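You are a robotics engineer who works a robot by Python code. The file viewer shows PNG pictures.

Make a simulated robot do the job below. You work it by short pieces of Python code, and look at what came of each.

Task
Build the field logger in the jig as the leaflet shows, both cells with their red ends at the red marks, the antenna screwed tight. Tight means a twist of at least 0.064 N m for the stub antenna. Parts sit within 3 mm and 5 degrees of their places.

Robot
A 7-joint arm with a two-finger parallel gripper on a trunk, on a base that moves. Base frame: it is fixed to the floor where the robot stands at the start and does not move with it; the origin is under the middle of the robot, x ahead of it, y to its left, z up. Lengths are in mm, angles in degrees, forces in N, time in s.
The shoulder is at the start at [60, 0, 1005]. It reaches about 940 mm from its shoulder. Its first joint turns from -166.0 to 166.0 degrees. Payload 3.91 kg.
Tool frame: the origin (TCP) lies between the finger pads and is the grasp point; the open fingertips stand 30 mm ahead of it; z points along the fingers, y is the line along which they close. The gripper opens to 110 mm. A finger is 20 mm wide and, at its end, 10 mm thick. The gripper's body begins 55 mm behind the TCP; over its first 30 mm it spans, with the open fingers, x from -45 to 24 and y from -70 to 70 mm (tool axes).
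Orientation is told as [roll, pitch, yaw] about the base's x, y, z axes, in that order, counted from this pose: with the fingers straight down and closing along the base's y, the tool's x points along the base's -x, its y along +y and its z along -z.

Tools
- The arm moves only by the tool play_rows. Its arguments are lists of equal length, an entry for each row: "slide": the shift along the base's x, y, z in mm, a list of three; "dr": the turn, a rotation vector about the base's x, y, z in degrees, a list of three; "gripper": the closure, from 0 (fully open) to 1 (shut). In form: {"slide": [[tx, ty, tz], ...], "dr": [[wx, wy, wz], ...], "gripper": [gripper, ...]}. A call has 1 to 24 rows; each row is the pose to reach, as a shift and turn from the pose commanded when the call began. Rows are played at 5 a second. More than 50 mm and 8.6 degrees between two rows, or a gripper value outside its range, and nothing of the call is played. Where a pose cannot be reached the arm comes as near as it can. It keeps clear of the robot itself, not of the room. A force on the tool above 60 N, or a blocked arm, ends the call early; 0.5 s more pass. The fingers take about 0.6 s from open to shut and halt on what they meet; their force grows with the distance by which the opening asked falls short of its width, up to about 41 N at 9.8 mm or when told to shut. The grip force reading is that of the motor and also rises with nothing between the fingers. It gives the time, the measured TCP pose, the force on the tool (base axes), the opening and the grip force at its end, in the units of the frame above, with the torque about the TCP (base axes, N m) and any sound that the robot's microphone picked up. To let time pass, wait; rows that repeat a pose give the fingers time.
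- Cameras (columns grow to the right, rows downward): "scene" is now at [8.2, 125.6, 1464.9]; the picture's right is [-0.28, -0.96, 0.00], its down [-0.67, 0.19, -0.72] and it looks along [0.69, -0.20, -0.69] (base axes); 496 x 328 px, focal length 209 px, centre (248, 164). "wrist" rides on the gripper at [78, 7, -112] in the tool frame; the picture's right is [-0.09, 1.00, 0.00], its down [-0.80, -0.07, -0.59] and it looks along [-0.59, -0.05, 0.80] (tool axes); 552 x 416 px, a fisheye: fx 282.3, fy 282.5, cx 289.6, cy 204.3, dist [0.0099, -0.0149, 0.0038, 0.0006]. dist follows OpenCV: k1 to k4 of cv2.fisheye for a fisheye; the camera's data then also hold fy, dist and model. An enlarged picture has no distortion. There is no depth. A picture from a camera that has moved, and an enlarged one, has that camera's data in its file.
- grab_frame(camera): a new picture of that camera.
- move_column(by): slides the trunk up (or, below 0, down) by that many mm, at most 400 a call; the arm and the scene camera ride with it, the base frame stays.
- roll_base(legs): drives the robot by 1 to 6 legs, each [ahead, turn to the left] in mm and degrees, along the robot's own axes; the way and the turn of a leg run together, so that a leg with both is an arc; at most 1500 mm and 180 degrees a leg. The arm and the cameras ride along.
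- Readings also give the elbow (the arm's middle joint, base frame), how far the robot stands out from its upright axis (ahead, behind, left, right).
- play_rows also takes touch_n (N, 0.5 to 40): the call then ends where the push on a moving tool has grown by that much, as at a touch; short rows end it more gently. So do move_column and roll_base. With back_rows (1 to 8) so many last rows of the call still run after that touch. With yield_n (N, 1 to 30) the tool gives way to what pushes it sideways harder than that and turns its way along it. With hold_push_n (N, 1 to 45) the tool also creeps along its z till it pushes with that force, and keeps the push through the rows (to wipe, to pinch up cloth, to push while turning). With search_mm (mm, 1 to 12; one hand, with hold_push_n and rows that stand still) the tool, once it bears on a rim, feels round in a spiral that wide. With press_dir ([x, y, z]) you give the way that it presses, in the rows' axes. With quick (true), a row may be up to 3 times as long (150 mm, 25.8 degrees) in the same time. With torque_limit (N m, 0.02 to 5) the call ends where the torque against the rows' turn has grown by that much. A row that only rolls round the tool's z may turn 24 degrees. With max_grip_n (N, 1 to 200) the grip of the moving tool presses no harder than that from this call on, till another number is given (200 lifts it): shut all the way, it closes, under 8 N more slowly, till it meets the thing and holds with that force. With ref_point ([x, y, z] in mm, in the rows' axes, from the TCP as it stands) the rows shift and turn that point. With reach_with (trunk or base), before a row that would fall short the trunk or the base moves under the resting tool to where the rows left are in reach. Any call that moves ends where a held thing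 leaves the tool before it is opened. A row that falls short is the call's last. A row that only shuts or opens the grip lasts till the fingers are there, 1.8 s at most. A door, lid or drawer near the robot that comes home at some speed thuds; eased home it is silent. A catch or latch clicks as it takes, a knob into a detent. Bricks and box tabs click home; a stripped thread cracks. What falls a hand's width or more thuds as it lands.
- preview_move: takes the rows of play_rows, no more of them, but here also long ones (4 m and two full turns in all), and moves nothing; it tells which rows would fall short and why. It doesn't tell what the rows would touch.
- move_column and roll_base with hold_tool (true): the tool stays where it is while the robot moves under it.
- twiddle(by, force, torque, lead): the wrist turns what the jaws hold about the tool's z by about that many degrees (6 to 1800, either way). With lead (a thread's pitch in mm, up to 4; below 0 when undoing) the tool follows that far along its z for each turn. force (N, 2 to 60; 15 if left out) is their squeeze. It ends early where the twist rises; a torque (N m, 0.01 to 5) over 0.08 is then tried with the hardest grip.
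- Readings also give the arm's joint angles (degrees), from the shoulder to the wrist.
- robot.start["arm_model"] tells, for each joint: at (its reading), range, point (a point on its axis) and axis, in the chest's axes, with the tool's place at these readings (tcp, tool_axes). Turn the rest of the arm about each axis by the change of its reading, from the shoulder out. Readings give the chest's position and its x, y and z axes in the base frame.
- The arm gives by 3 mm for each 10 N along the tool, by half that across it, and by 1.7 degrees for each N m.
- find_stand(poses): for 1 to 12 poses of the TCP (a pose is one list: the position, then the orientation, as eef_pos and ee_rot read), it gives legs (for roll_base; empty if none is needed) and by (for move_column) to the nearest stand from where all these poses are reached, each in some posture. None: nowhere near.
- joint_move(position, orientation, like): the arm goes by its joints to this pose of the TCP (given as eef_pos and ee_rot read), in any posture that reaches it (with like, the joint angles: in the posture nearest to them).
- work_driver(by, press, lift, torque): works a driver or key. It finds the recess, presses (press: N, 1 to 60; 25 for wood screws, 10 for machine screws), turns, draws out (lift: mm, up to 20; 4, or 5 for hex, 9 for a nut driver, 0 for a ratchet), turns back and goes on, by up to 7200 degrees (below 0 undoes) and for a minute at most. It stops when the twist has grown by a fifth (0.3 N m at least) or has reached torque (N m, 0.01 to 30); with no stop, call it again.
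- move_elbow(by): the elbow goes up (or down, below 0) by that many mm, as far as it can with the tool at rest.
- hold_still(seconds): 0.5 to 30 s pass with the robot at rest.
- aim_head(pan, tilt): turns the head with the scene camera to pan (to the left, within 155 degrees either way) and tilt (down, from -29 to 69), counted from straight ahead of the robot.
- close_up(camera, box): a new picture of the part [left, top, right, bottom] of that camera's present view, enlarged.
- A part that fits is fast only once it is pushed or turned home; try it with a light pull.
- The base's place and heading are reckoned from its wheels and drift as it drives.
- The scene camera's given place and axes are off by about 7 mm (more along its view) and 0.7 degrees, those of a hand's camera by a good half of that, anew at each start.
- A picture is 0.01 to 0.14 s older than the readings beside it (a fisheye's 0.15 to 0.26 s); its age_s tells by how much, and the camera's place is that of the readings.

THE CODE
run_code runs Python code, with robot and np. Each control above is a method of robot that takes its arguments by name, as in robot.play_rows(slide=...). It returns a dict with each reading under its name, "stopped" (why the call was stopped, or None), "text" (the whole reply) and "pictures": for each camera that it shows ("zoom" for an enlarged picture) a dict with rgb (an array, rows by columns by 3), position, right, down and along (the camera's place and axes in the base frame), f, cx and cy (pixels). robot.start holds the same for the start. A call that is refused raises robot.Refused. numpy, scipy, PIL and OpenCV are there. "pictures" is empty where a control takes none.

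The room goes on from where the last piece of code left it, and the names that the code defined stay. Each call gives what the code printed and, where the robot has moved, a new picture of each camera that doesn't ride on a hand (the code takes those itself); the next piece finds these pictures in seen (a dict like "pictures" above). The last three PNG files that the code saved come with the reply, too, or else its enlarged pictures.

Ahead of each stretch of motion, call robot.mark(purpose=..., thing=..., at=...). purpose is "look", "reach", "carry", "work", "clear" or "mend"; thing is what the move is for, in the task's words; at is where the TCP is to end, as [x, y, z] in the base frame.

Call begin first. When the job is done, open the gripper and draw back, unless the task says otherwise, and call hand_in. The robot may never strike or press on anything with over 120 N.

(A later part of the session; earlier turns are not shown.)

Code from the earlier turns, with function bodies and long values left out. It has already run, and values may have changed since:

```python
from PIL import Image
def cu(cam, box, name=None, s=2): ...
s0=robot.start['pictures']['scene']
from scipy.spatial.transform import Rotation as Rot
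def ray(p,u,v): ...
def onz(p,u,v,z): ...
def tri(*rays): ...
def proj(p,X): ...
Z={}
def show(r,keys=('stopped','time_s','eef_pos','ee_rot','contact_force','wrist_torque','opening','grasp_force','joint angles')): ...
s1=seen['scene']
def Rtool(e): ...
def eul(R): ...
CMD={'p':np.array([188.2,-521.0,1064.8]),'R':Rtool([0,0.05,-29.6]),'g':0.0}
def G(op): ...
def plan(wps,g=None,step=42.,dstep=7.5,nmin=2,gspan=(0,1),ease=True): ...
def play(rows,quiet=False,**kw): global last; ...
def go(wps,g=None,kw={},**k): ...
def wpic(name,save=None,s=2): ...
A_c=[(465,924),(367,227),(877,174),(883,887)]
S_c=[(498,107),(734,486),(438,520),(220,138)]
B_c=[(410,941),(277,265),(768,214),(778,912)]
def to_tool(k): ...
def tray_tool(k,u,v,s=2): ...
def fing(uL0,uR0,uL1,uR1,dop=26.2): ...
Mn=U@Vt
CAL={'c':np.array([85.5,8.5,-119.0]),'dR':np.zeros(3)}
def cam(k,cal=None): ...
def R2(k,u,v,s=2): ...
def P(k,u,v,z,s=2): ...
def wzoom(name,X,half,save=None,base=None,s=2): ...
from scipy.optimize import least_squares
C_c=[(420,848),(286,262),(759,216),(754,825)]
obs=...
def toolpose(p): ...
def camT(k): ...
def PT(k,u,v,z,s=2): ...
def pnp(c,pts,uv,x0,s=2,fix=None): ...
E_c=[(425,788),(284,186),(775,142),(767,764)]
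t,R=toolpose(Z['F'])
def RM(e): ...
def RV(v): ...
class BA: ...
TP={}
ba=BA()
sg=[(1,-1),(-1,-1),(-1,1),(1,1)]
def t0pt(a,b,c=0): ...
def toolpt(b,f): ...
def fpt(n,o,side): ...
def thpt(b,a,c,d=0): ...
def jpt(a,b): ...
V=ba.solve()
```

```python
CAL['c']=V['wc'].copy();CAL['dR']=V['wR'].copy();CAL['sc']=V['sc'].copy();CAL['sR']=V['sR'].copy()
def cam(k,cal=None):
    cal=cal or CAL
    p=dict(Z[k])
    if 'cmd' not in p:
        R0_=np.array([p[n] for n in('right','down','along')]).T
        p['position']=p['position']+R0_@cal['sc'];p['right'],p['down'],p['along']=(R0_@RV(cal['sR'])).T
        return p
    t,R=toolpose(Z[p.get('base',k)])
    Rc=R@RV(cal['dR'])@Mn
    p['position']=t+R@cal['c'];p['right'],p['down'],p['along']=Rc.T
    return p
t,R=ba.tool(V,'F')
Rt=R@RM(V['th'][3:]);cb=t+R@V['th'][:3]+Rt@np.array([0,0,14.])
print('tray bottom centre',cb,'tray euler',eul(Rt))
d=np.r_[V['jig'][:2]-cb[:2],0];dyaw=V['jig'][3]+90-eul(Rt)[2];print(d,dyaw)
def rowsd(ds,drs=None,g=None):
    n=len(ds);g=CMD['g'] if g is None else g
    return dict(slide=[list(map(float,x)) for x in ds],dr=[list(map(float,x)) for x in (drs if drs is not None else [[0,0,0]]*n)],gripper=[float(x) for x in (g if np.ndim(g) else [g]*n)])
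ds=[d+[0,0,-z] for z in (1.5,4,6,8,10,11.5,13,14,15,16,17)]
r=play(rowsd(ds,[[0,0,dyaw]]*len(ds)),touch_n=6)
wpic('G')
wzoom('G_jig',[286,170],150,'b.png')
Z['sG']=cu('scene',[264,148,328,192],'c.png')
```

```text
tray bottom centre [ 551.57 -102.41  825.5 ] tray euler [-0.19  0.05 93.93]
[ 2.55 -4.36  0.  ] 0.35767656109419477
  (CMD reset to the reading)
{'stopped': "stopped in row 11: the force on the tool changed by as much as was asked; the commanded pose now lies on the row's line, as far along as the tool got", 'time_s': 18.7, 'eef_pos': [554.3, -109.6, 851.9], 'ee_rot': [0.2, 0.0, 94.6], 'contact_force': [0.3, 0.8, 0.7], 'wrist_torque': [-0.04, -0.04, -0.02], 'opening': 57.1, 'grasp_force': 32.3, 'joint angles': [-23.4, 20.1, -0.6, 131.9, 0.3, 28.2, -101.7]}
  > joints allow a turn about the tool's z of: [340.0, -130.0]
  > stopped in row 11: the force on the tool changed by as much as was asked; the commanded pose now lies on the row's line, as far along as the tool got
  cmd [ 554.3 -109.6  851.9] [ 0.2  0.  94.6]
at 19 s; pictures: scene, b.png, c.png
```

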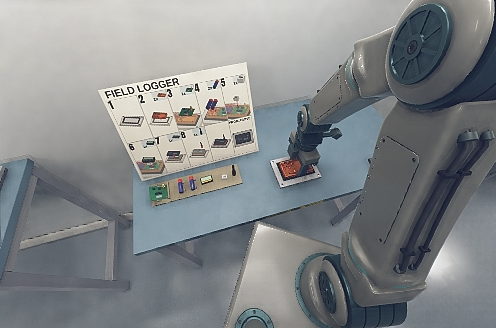

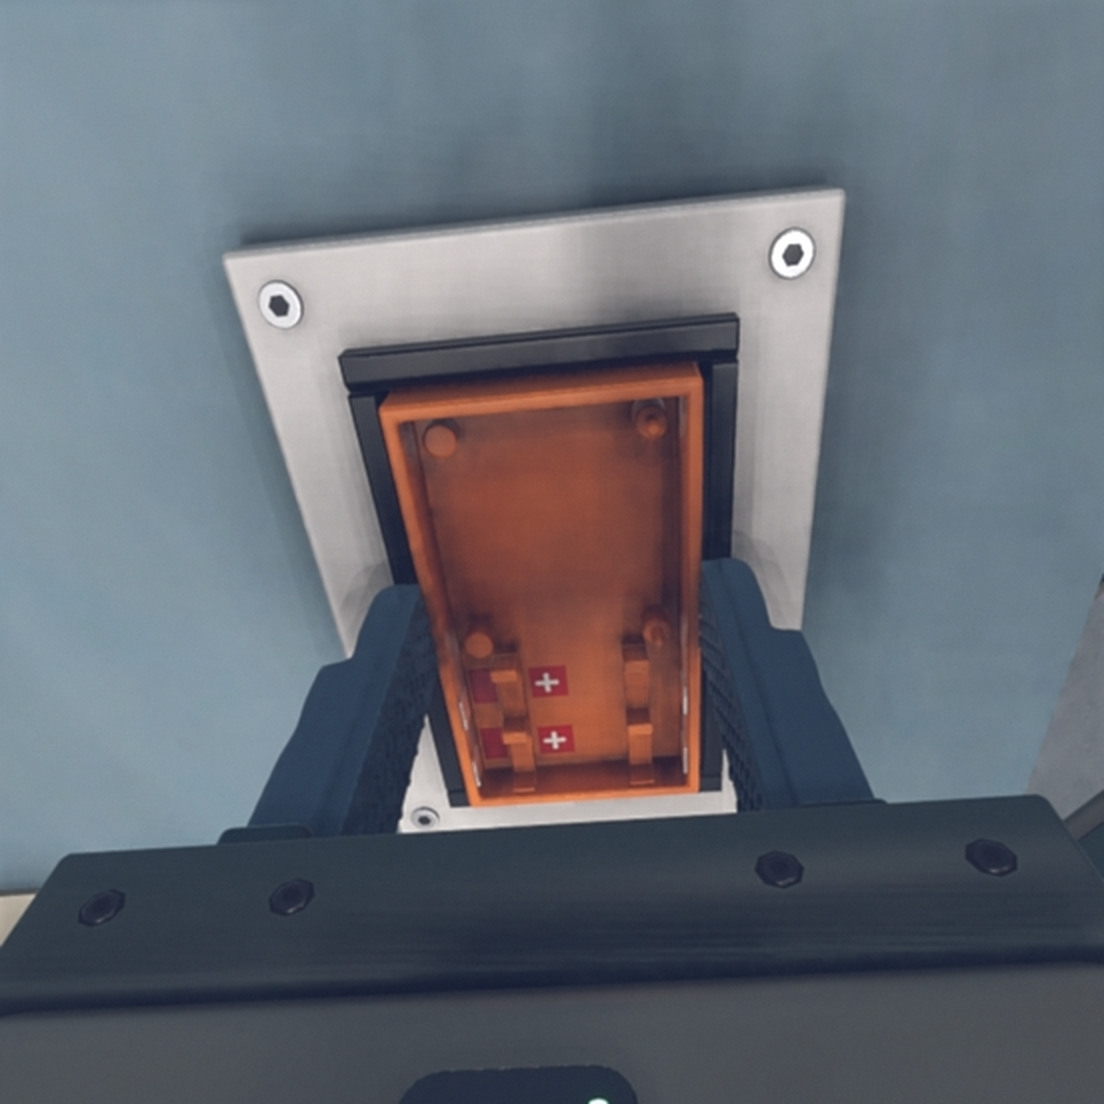

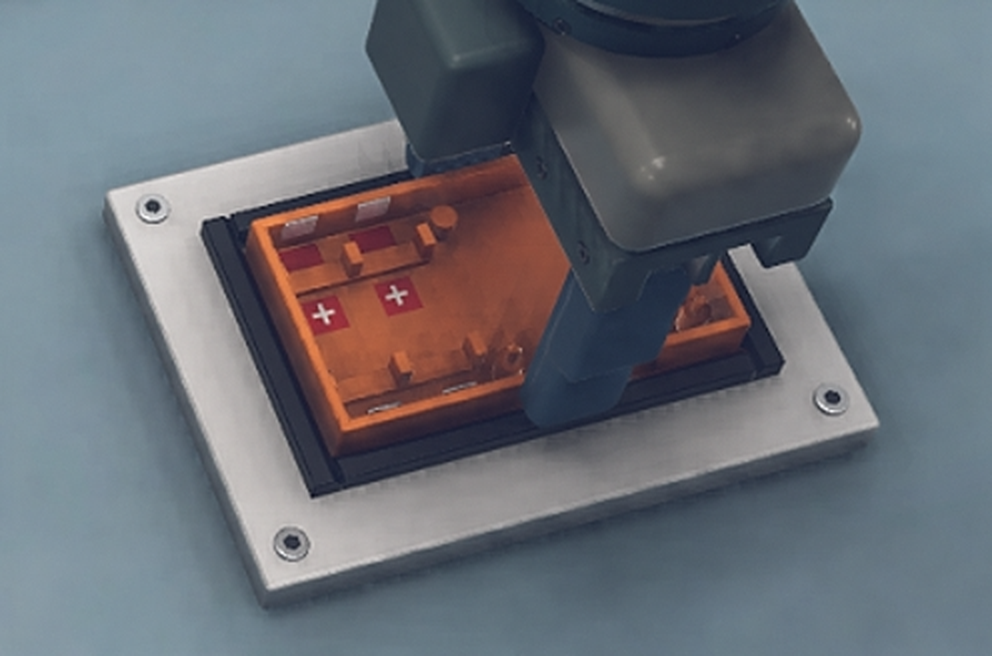

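```python
Z['sG_pcb']=cu('scene',[143,180,179,208],'a.png');Z['sG_pcb']['base']='sG'
Z['sG_cells']=cu('scene',[170,172,210,200],'b.png');Z['sG_cells']['base']='sG'
Z['sG_mod']=cu('scene',[196,160,244,192],'c.png');Z['sG_mod']['base']='sG'
wzoom('G_in',[286,190],75)
```

```text
at 19 s; pictures: a.png, b.png, c.png
```

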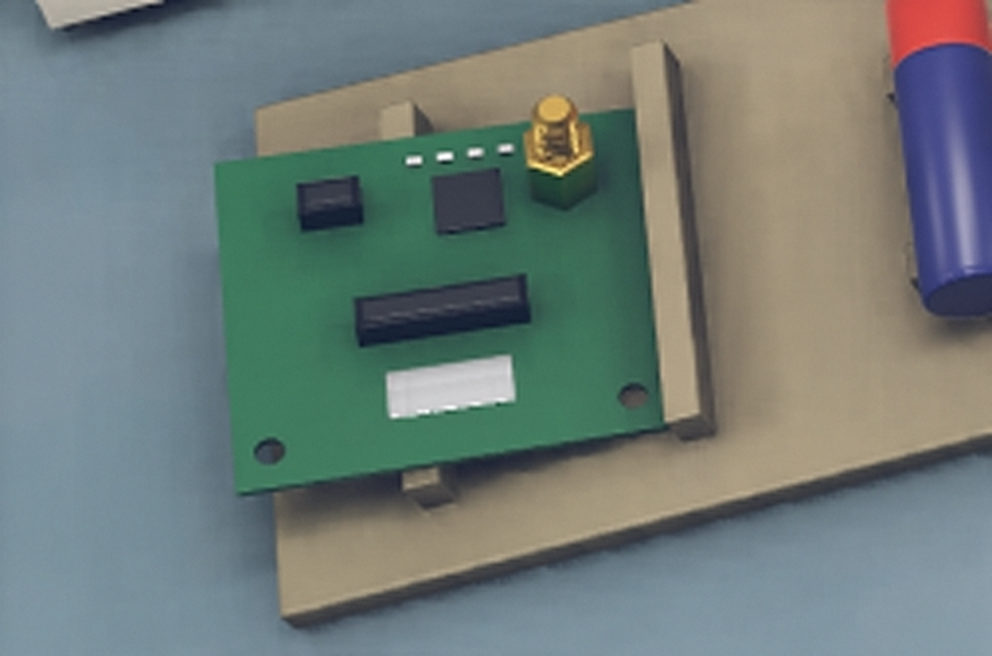

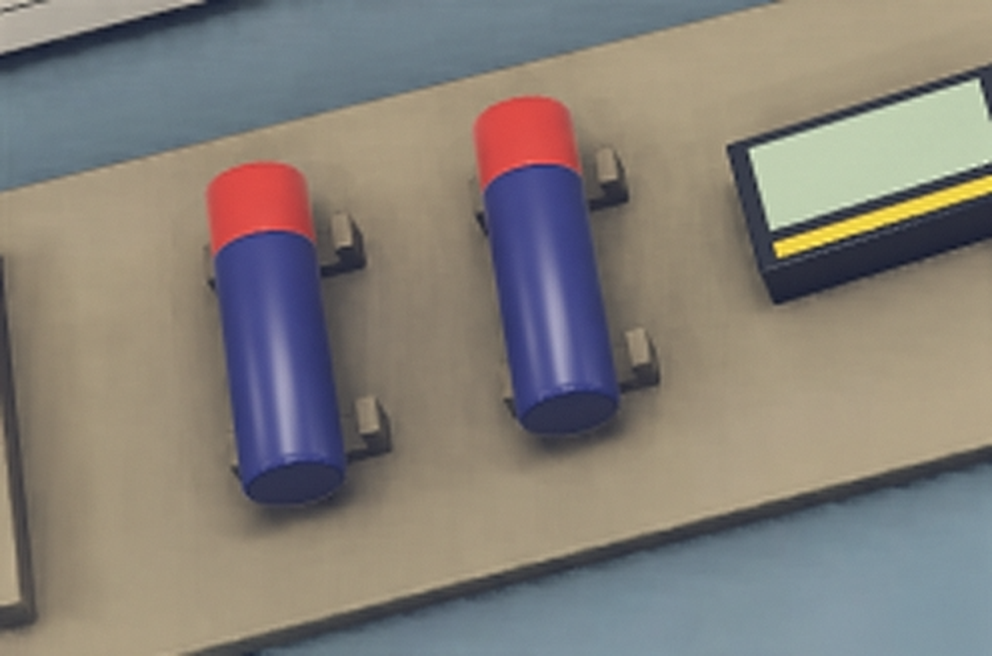

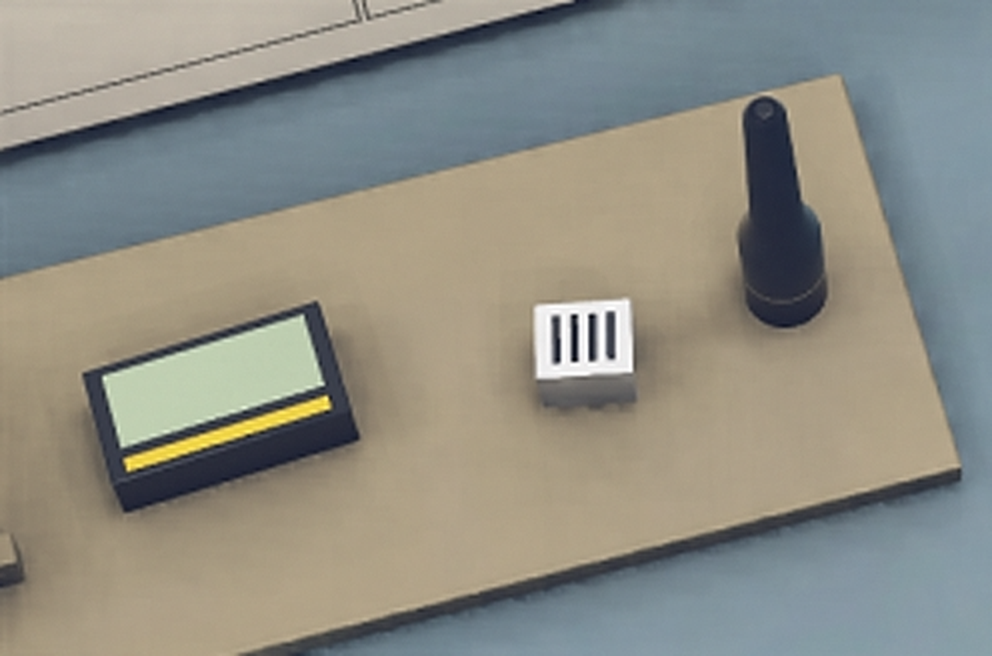

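```python
Z['s0']=s0;Z['s1']=s1
im=Image.fromarray(s1['rgb'][40:220,80:280]); im.resize((im.width*5,im.height*5),Image.LANCZOS).save('a.png')
print('kit corners',P('sG_pcb',257,108,806),P('sG_pcb',281,615,806),P('sG_mod',840,74,806),P('sG_mod',961,466,806))
# board: rectangle, left edge level
def fitpcb(zr):
    def res(x):
        R=RM([x[2],0,x[3]]);o=np.array([x[0],x[1],zr])
        pts=[o+R@np.array(q) for q in([x[4]/2,x[5],0],[-x[4]/2,x[5],0],[x[4]/2,0,0],[-x[4]/2,0,0])]
        r=np.concatenate([2*proj(cam('sG_pcb'),p)-q for p,q in zip(pts,[(215,163),(238,493),(635,110),(663,427)])])
        return r
    o=least_squares(res,[550,320,12,4,50,56]);return o.x,o.fun
print(fitpcb(808))
for nm,a,b in [('tl',(329/3,354/3),(98,91)),('tr',(671/3,292/3),(246,63)),('bl',(412/3,587/3),(141,181)),('br',(716/3,501/3),(259,151))]:
    print(nm,tri(ray(cam('s0'),*a),ray(cam('s1'),*b)))
```

```text
kit corners [596.34 384.52 806.  ] [517.8  378.83 806.  ] [618.55  87.82 806.  ] [540.04  81.74 806.  ]
(array([558.81, 329.2 ,  14.75,   4.76,  50.37,  53.91]), array([ 2.47,  0.41, -2.4 , -0.46, -2.61, -0.3 ,  2.54,  0.35]))
tl (array([ 749.11,  420.76, 1073.13]), [0.2, 0.2])
tr (array([ 794.98,   14.68, 1069.33]), [0.96, 0.96])
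bl (array([622.14, 419.47, 796.83]), [2.25, 2.25])
br (array([656.26,  -3.18, 805.49]), [0.64, 0.64])
at 19 s; pictures: a.png
```

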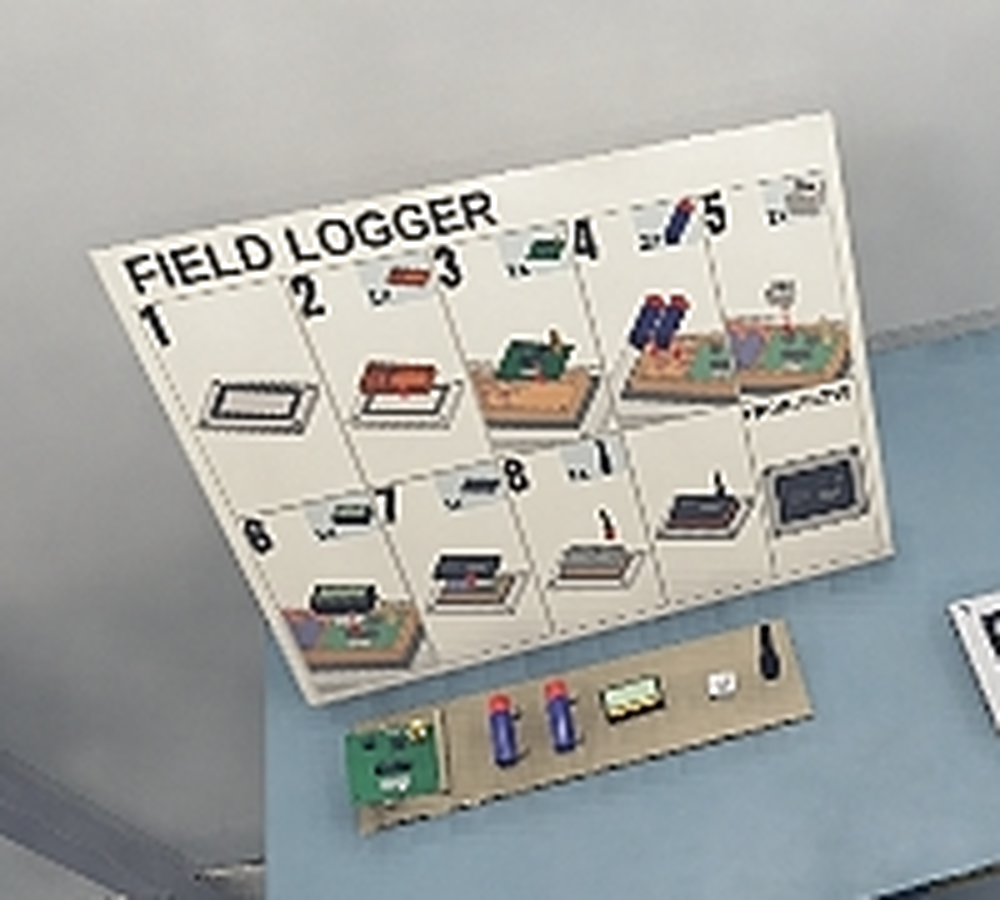

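```python
robot.mark(purpose='clear',thing='orange tray of the field logger',at=[554,-108,880])
play(rowsd([[0,0,0],[0,0,0],[0,0,6],[0,2,24]],g=[G(64),G(68),G(68),G(68)]),quiet=True)
wpic('H');wzoom('H_tray',[554,-107,822],105,'c.png')
Rp=RM([14.5,0,4.4])@Rtool([0,0,90]);nrm=-Rp[:,2]
robot.mark(purpose='reach',thing='circuit board',at=[557,346,847])
rows=plan([([555,-60,920],[0,0,94.4]),([556,100,945],RM([6,0,4.4])@Rtool([0,0,90])),([558,300,915],Rp)],g=G(30))
play(rows)
wpic('I','a.png');wzoom('I_pcb',[556.6,355.5,817],62,'b.png')
```

```text
{'stopped': None, 'time_s': 23.4, 'eef_pos': [557.7, 299.1, 915.0], 'ee_rot': [-0.3, -14.4, 94.4], 'contact_force': [0.1, -0.2, 0.1], 'wrist_torque': [-0.02, 0.0, -0.02], 'opening': 29.5, 'grasp_force': 0.0, 'joint angles': [-57.7, 27.4, 15.9, 106.8, 6.7, 37.9, -57.7]}
  > joints allow a turn about the tool's z of: [270.0, -170.0]
  cmd [558. 300. 915.] [ -0.  -14.5  94.4]
at 23 s; pictures: scene, c.png, a.png, b.png
```

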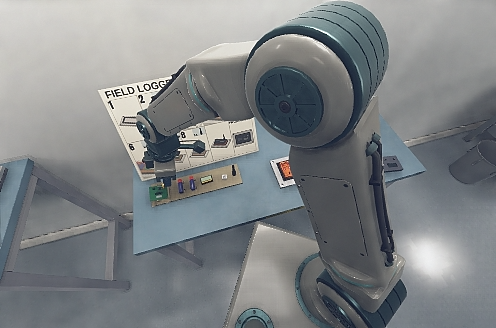

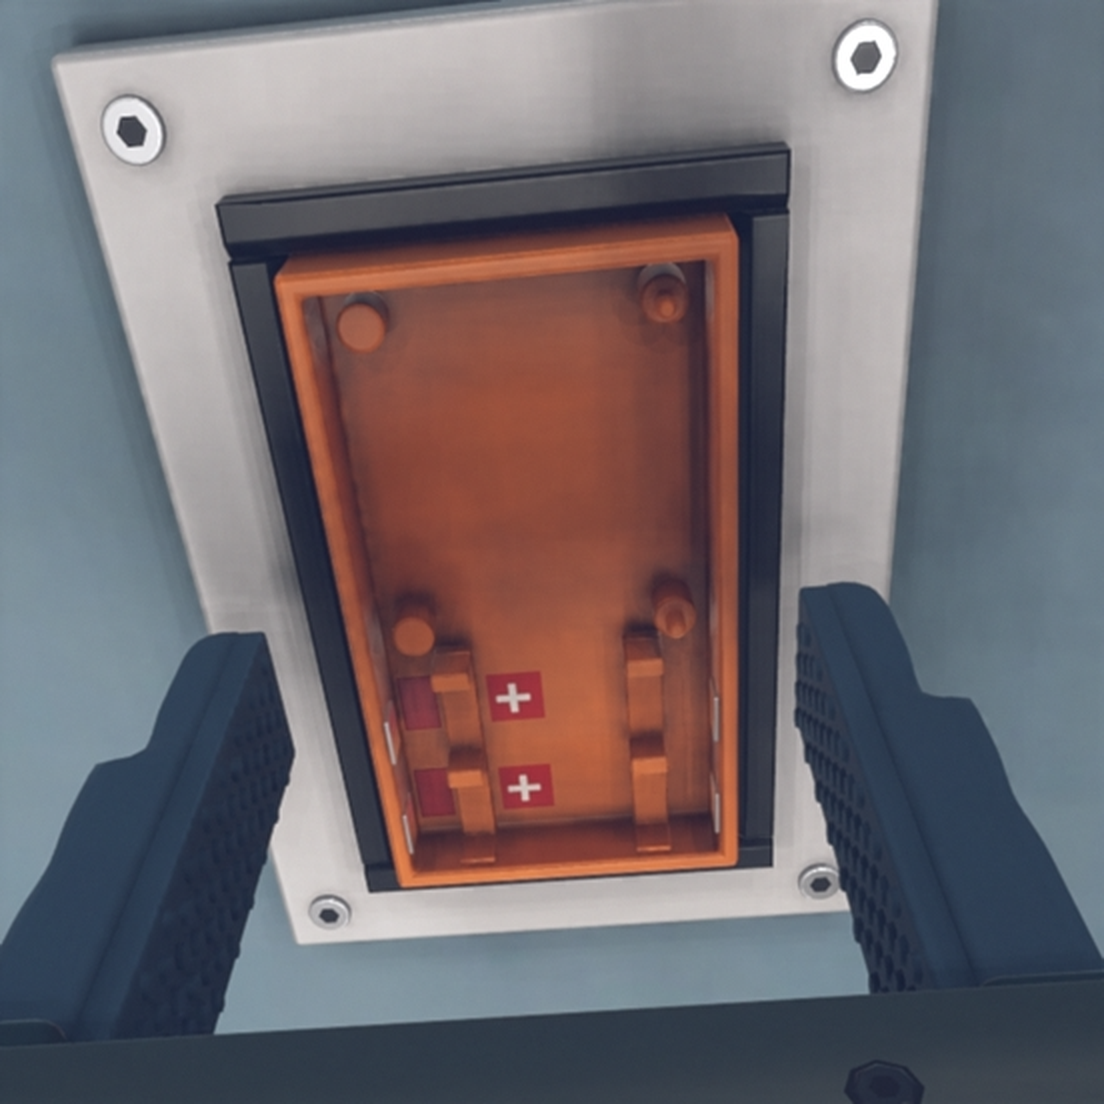

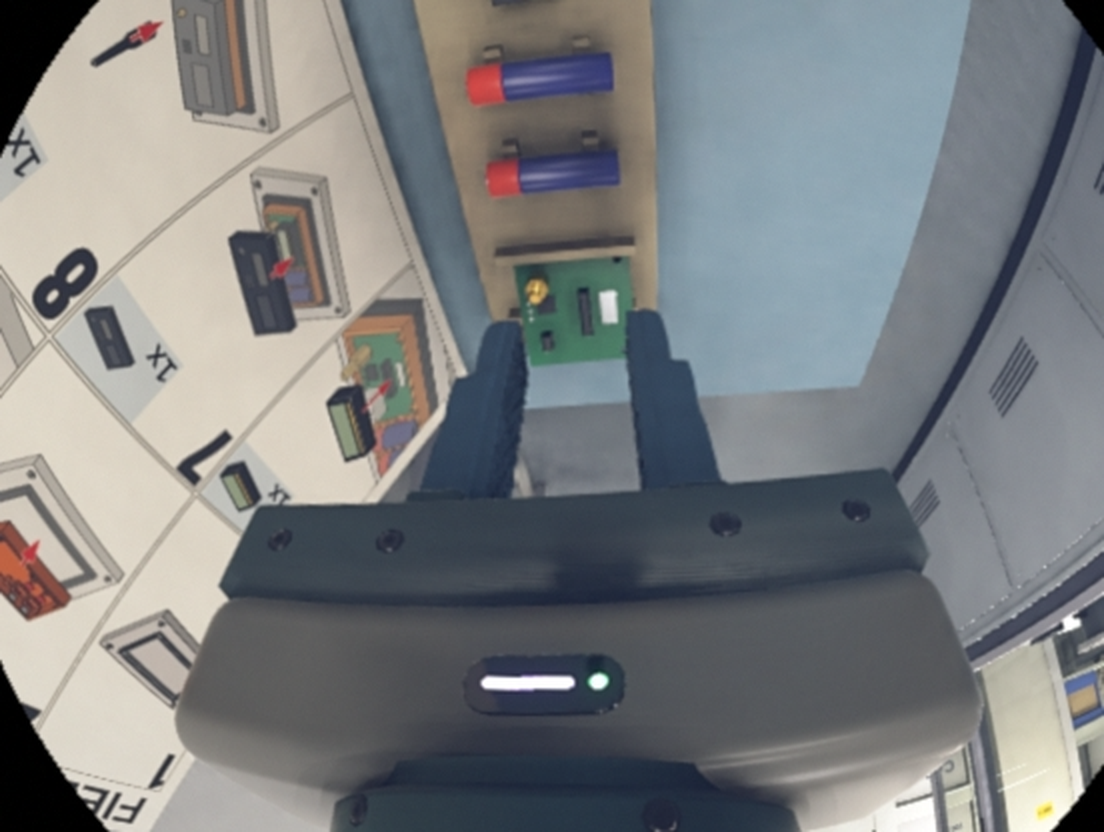

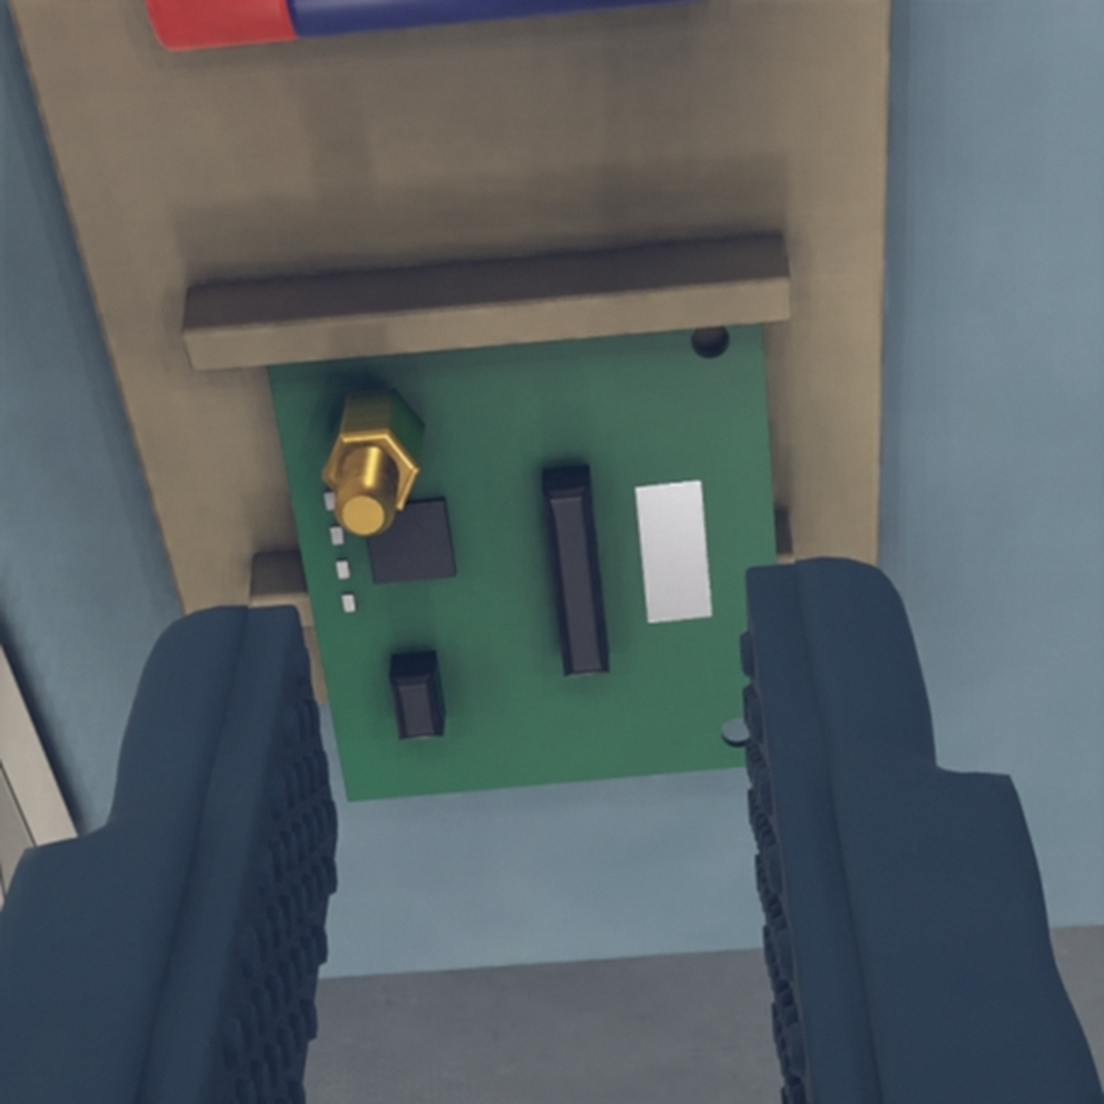

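```python
wzoom('I_cells',[277,64],56,'a.png')
wzoom('I_pcb2',[556.6,355.5,817],36,'b.png')
Z['sI_pcb']=cu('scene',[143,180,179,208],'c.png')
```

```text
at 23 s; pictures: a.png, b.png, c.png
```

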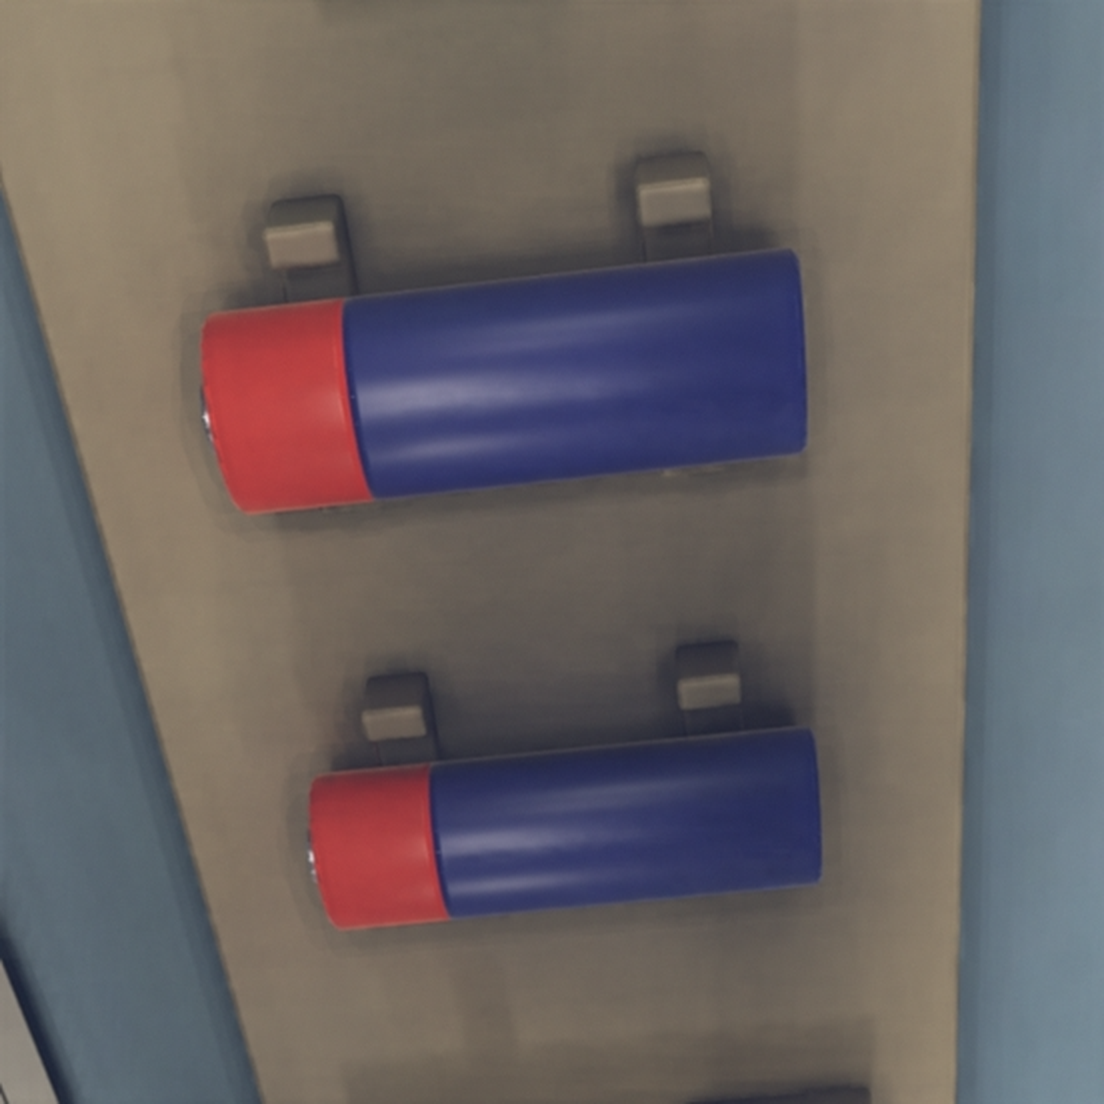

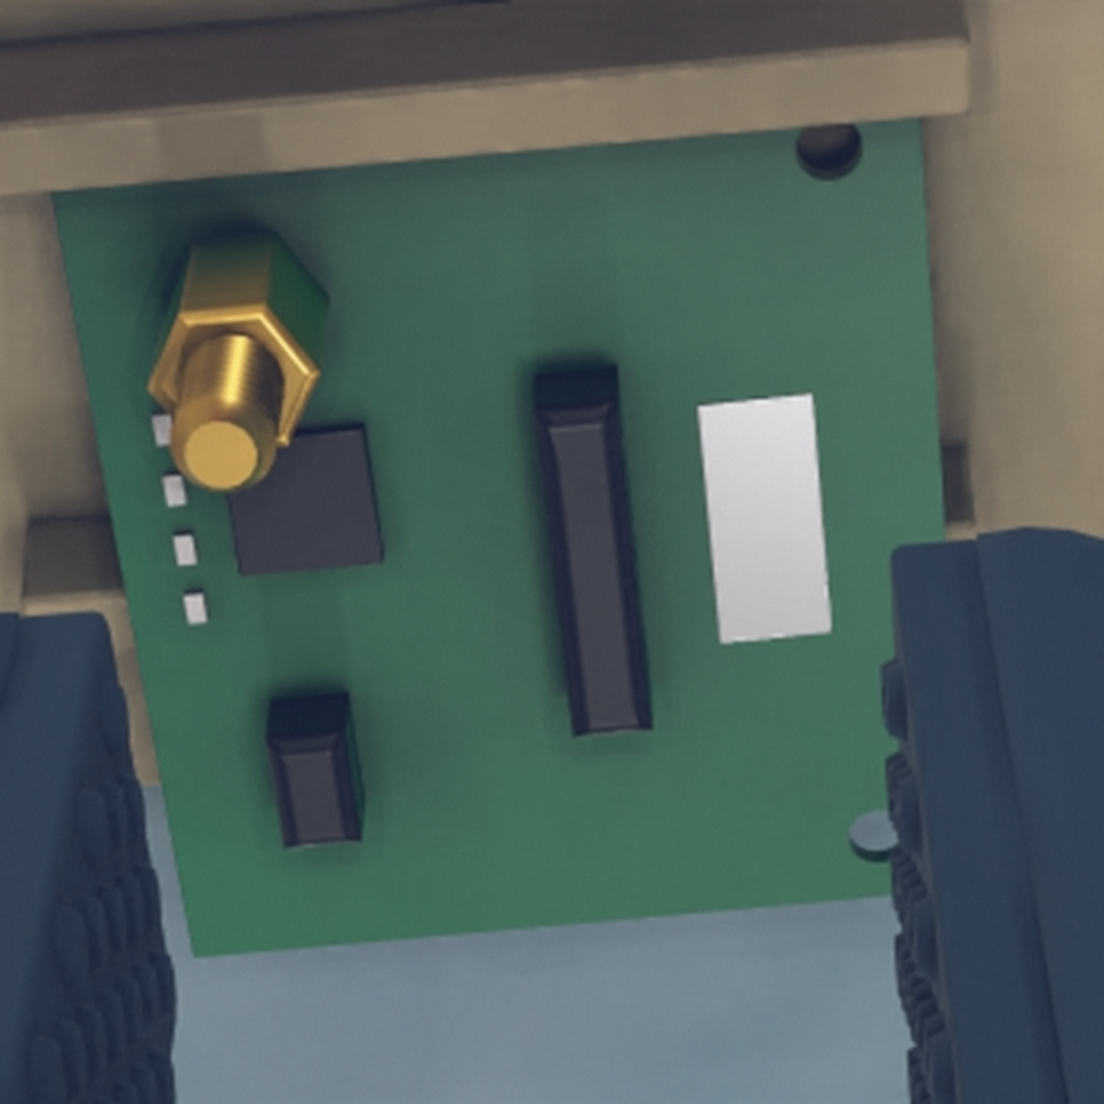

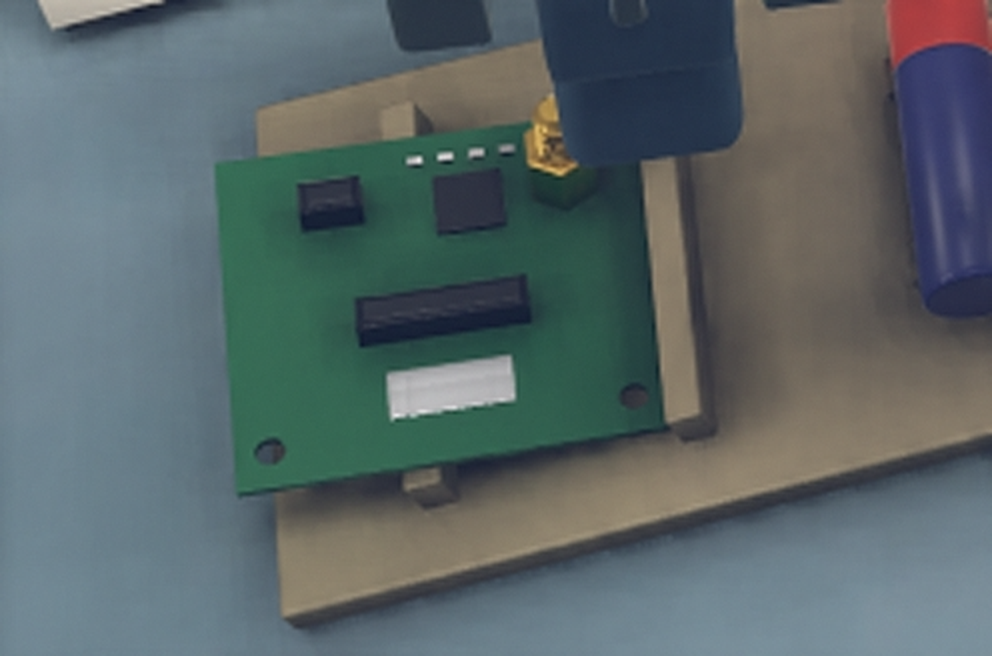

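```python
def posed(n,f): 
    return lambda V: V[n][:3]+RM(V[n][3:6])@np.array(f(V),float)
ba.par('pcb',[556,355,815,14.5,0,4.4],[np.inf,np.inf,np.inf,np.inf,1,1]);ba.par('pd',[50,55],[5,2]);ba.par('hole',[-21,23.5]);ba.par('lab',[-10,-18,-8,8])
ba.par('hd',[-4,0,4.5,22,4]);ba.par('sm',[16,13,4.5,8,4]);ba.par('sma',[16,-18,17]);ba.par('chip',[8,17,-9,0,1]);ba.par('wh',[21,-9,4,0.6])
PF={'c_fl':lambda V:[V['pd'][0]/2,V['pd'][1]/2,0],'c_nl':lambda V:[-V['pd'][0]/2,V['pd'][1]/2,0],'c_fr':lambda V:[V['pd'][0]/2,-V['pd'][1]/2,0],'c_nr':lambda V:[-V['pd'][0]/2,-V['pd'][1]/2,0],
 'h_l':lambda V:[V['hole'][0],V['hole'][1],0],'h_r':lambda V:[V['hole'][0],-V['hole'][1],0],'sma':lambda V:V['sma']}
for a,ia in(('f',0),('n',1)):
    for b,ib in(('r',2),('l',3)):
        PF['lab_'+a+b]=lambda V,ia=ia,ib=ib:[V['lab'][ia],V['lab'][ib],0.1]
        PF['chip_'+a+b]=lambda V,ia=ia,ib=ib:[V['chip'][1-ia],V['chip'][ib],V['chip'][4]]
        for n in('hd','sm'):
            for tb in 'tb':
                PF[f'{n}_{a}{b}{tb}']=lambda V,n=n,sa=1-2*ia,sb=2*ib-5,t=(tb=='t'):[V[n][0]+sa*V[n][2]/2,V[n][1]+sb*V[n][3]/2,V[n][4]*t]
for i in range(4): PF['w%d'%i]=lambda V,i=i:[V['wh'][0],V['wh'][1]+i*V['wh'][2],V['wh'][3]]
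oI={'c_fl':(194,957),'h_r':(829,150),'h_l':(879,835),'lab_fr':(698,406),'lab_nr':(812,393),'lab_nl':(831,631),'lab_fl':(721,644),
 'hd_frb':(535,372),'hd_nrb':(616,366),'hd_flt':(574,737),'hd_nlt':(652,729),'hd_frt':(536,408),'hd_nrt':(619,402),
 'sm_frb':(271,697),'sm_nrb':(348,691),'sm_flt':(284,848),'sm_nlt':(361,841),'sm_frt':(268,739),'sm_nrt':(347,733),'sma':(220,454),
 'chip_nr':(363,425),'chip_nl':(383,562),'chip_fl':(240,575),'w1':(174,491),'w2':(184,550),'w3':(195,608)}
oS={'c_fl':(215,163),'c_nl':(238,491),'h_l':(269,450),'h_r':(633,395),'lab_fl':(386,372),'lab_fr':(511,355),'lab_nr':(515,401),'lab_nl':(390,418),
 'hd_nlb':(361,346),'hd_nrb':(530,322),'hd_flt':(355,298),'hd_frt':(526,274),'sm_nlb':(302,232),'sm_nrb':(363,223),'sm_flt':(297,184),'sm_frt':(359,176),'sma':(554,109),
 'chip_fl':(432,177),'chip_fr':(500,168),'chip_nr':(505,224),'chip_nl':(437,233),'w3':(414,160),'w2':(445,156),'w1':(475,152),'w0':(506,148)}
for n,uv in oI.items(): ba.add('I_pcb2',posed('pcb',PF[n]),uv,2,n)
for n,uv in oS.items(): ba.add('sG_pcb',posed('pcb',PF[n]),uv,1.5,n)
# tray frame: x far (red side), y left (cell bay), origin rim centre
ba.par('tj',[554,-107,826,0,0,4.3],[np.inf,np.inf,np.inf,.05,.05,np.inf])
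def TF_rim(a,b,d=0): return lambda V:[a*V['tdim'][1]/2,b*V['tdim'][0]/2,-d*V['tdim'][2]]
for (a,b),uv in (((1,1),(399,887)),((1,-1),(274,279)),((-1,-1),(738,235)),((-1,1),(737,864))): ba.add('H_tray',posed('tj',TF_rim(a,b)),uv,1.5,'rim')
for (a,b),uv in (((1,-1),(131,131)),((-1,-1),(866,57)),((1,1),(329,916)),((-1,1),(820,884))): ba.add('H_tray',jpt(a,b),uv,1.0,'screw')
for (a,b),uv in (((1,-1),(279,305)),((-1,-1),(793,254)),((1,1),(424,819))): ba.add('G_jig',jpt(a,b),uv,1.0,'screw')
for (a,b),uv in (((-1,1),(292,543)),((1,1),(153,206)),((-1,-1),(832,398))): ba.add('sG',jpt(a,b),uv,1.0,'screw')
for (a,c),uv in zip(sg,[(471,808),(379,409),(703,380),(698,794)]): ba.add('G_jig',thpt('G',a,c),uv,1.5,'held')
for (a,c),uv in (((1,-1),(250,222)),((1,1),(341,433)),((-1,1),(751,324))): ba.add('sG',thpt('G',a,c),uv,2,'held')
Rtt=RM([0,0,-90])
def t0f(f): return lambda V: V['t0'][:3]+RM([0,0,V['t0'][3]])@Rtt@np.array(f(V),float)
Rth=np.array([[0,-1,0],[-1,0,0],[0,0,-1.]])
def thf(b,f): return toolpt(b,lambda V:V['th'][:3]+RM(V['th'][3:])@Rth@np.array(f(V),float))
ba.par('pin',[-21,-42,6,-1]);ba.par('post',[21,-42,6,-5]);ba.par('plus',[8,22,39,-12])
TF={'pin1':lambda V:V['pin'][[0,1,3]],'pin2':lambda V:V['pin'][[0,2,3]],'post1':lambda V:V['post'][[0,1,3]],'post2':lambda V:V['post'][[0,2,3]],'plus1':lambda V:V['plus'][[0,1,3]],'plus2':lambda V:V['plus'][[0,2,3]]}
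for n in TF:
    for k,uv in zip(('A_tray','B_tray','C_tray'),obs[n]): ba.add(k,t0f(TF[n]),uv,2,n)
for n,uv in {'plus1':(426,269),'plus2':(386,202),'post2':(547,297),'post1':(656,475),'pin2':(355,303),'pin1':(461,484)}.items(): ba.add('s1_tray',t0f(TF[n]),uv,2.5,n)
for n,uv in {'plus1':(513,697),'plus2':(524,788),'post2':(413,636),'post1':(361,329),'pin2':(677,629),'pin1':(668,307)}.items(): ba.add('H_tray',posed('tj',TF[n]),uv,2,n)
for n,uv in {'plus1':(538,597),'plus2':(549,686),'post2':(436,540),'post1':(377,234),'pin2':(707,535),'pin1':(698,215)}.items(): ba.add('E_tray',thf('E',TF[n]),uv,2,n)
for n,uv in {'plus1':(397,295),'plus2':(323,315),'post2':(444,217)}.items(): ba.add('sG',thf('G',TF[n]),uv,2,n)
ba.add('D_fL',thf('D',TF['post2']),(831,648),4,'post2');ba.add('D_fR',thf('D',TF['pin2']),(258,746),4,'pin2')
import time;t0=time.time();V=ba.solve();print(time.time()-t0)
```

```text
cost 56.8 n 354
wc [  85.45   10.43 -116.92] +- [0.4  0.32 0.44]
wR [ 0.51 -0.33  0.37] +- [0.09 0.11 0.06]
sc [-11.76  -2.98   6.07] +- [1.54 1.39 1.16]
sR [-0.46 -0.11  0.12] +- [0.1  0.11 0.06]
tdim [99.02 57.42 13.93] +- [0.19 0.12 0.24]
t0 [ 739.6  -474.17  814.57   -3.73] +- [0.46 0.31 0.57 0.08]
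th [-2.84  0.11 25.97  0.33  0.03  0.28] +- [0.36 0.09 0.51 0.3  0.21 0.09]
jig [ 554.68 -106.82  813.84    4.24] +- [0.27 0.41 0.56 0.06]
jdim [ 91.68 131.4 ] +- [0.18 0.22]
v_A [-0.04  0.19 -0.06  0.01  0.    0.  ] +- [0.32 0.32 0.27 0.05 0.05 0.06]
v_B [ 0.15  0.03 -0.43  0.01  0.01 -0.  ] +- [0.29 0.3  0.29 0.05 0.05 0.07]
v_C [ 0.11 -0.08  0.37  0.   -0.01 -0.02] +- [0.3  0.31 0.28 0.05 0.05 0.07]
v_s1 [ 0.01  0.16  0.01 -0.   -0.   -0.01] +- [0.52 0.52 0.37 0.03 0.03 0.06]
v_sC [-0.18 -0.02  0.02 -0.    0.    0.  ] +- [0.62 0.62 0.38 0.03 0.03 0.06]
fn [9.82 4.18] +- [0.23 0.14]
fc [9.64 0.75] +- [0.23 0.14]
ff [-9.66  0.71] +- [0.28 0.23]
o110 [110.06] +- [0.11]
o84 [84.] +- [0.1]
o72 [71.96] +- [0.12]
o57 [57.04] +- [0.11]
v_f0a [-0. -0.  0.  0.  0.  0.] +- [0.5  0.5  0.3  0.05 0.05 0.08]
v_D [-0.  0. -0.  0.  0. -0.] +- [0.5  0.5  0.3  0.05 0.05 0.08]
v_E [ 0.5  -0.27 -0.05 -0.   -0.01 -0.  ] +- [0.34 0.36 0.28 0.05 0.05 0.06]
v_F [-0.13 -0.25  0.19 -0.01 -0.01 -0.03] +- [0.28 0.27 0.26 0.05 0.05 0.07]
v_sF [ 0.12 -0.09  0.03 -0.   -0.    0.  ] +- [0.51 0.52 0.38 0.03 0.03 0.06]
pcb [557.69 355.41 815.87  15.7   -0.55   5.19] +- [0.53 1.14 1.13 0.43 0.35 0.21]
pd [50.17 54.26] +- [0.38 0.38]
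hole [-19.89  22.8 ] +- [0.2  0.13]
lab [-11.   -17.88  -7.93   7.92] +- [0.18 0.19 0.12 0.12]
hd [-4.   -0.09  4.83 21.69  5.23] +- [0.16 0.12 0.1  0.15 0.21]
sm [14.84 12.88  4.85  7.8   5.18] +- [0.16 0.15 0.1  0.12 0.2 ]
sma [ 15.07 -16.87  20.49] +- [0.25 0.24 0.48]
chip [ 9.03 17.87 -8.99 -0.06  0.72] +- [0.18 0.21 0.15 0.16 0.28]
wh [21.   -9.95  3.96  0.64] +- [0.2  0.18 0.07 0.31]
v_I [-0.19  0.12 -0.05  0.    0.01 -0.  ] +- [0.47 0.47 0.3  0.05 0.05 0.08]
v_sG [ 0.14  0.1  -0.06  0.01 -0.    0.01] +- [0.51 0.51 0.38 0.03 0.03 0.06]
tj [ 554.55 -107.1   826.87   -0.01   -0.      4.33] +- [0.29 0.45 0.64 0.05 0.05 0.12]
v_H [-0.66  0.16 -0.38  0.    0.01  0.01] +- [0.27 0.26 0.25 0.05 0.05 0.06]
v_G [ 0.17  0.02  0.4   0.01 -0.   -0.04] +- [0.28 0.26 0.27 0.05 0.05 0.06]
pin [-19.93 -41.32   4.63  -0.93] +- [0.09 0.2  0.28 0.42]
post [ 19.94 -41.36   4.33  -4.7 ] +- [0.12 0.18 0.24 0.39]
plus [  6.44  20.37  38.58 -11.17] +- [0.12 0.24 0.26 0.33]
39.70139169692993
at 23 s; pictures: none, as the robot has not moved
```

```python
def setcal(V): CAL['c']=V['wc'].copy();CAL['dR']=V['wR'].copy();CAL['sc']=V['sc'].copy();CAL['sR']=V['sR'].copy()
setcal(V)
Rb=RM([15.5,0,4.8]);Rp=Rb@Rtool([0,0,90])
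grasp=V['pcb'][:3]+Rb@np.array([-4,-1.5,1.3+30])
print(grasp)
go([(grasp+Rb@np.array([0,0,16]),Rp)],g=G(22))
wpic('J');wzoom('J_pcb',V['pcb'][:3],56,'b.png')
Z['sJ']=cu('scene',[143,180,179,208],'c.png')
```

```text
[554.53 345.3  845.63]
{'stopped': None, 'time_s': 24.8, 'eef_pos': [553.9, 342.0, 862.1], 'ee_rot': [-0.3, -15.3, 95.0], 'contact_force': [-0.1, 0.6, 0.4], 'wrist_torque': [-0.02, 0.01, 0.0], 'opening': 22.0, 'grasp_force': 0.0, 'joint angles': [-62.0, 35.6, 15.6, 103.7, 5.0, 31.9, -54.8]}
  > joints allow a turn about the tool's z of: [270.0, -170.0]
  cmd [554.89 341.04 861.05] [  0.  -15.5  94.8]
at 25 s; pictures: scene, b.png, c.png
```

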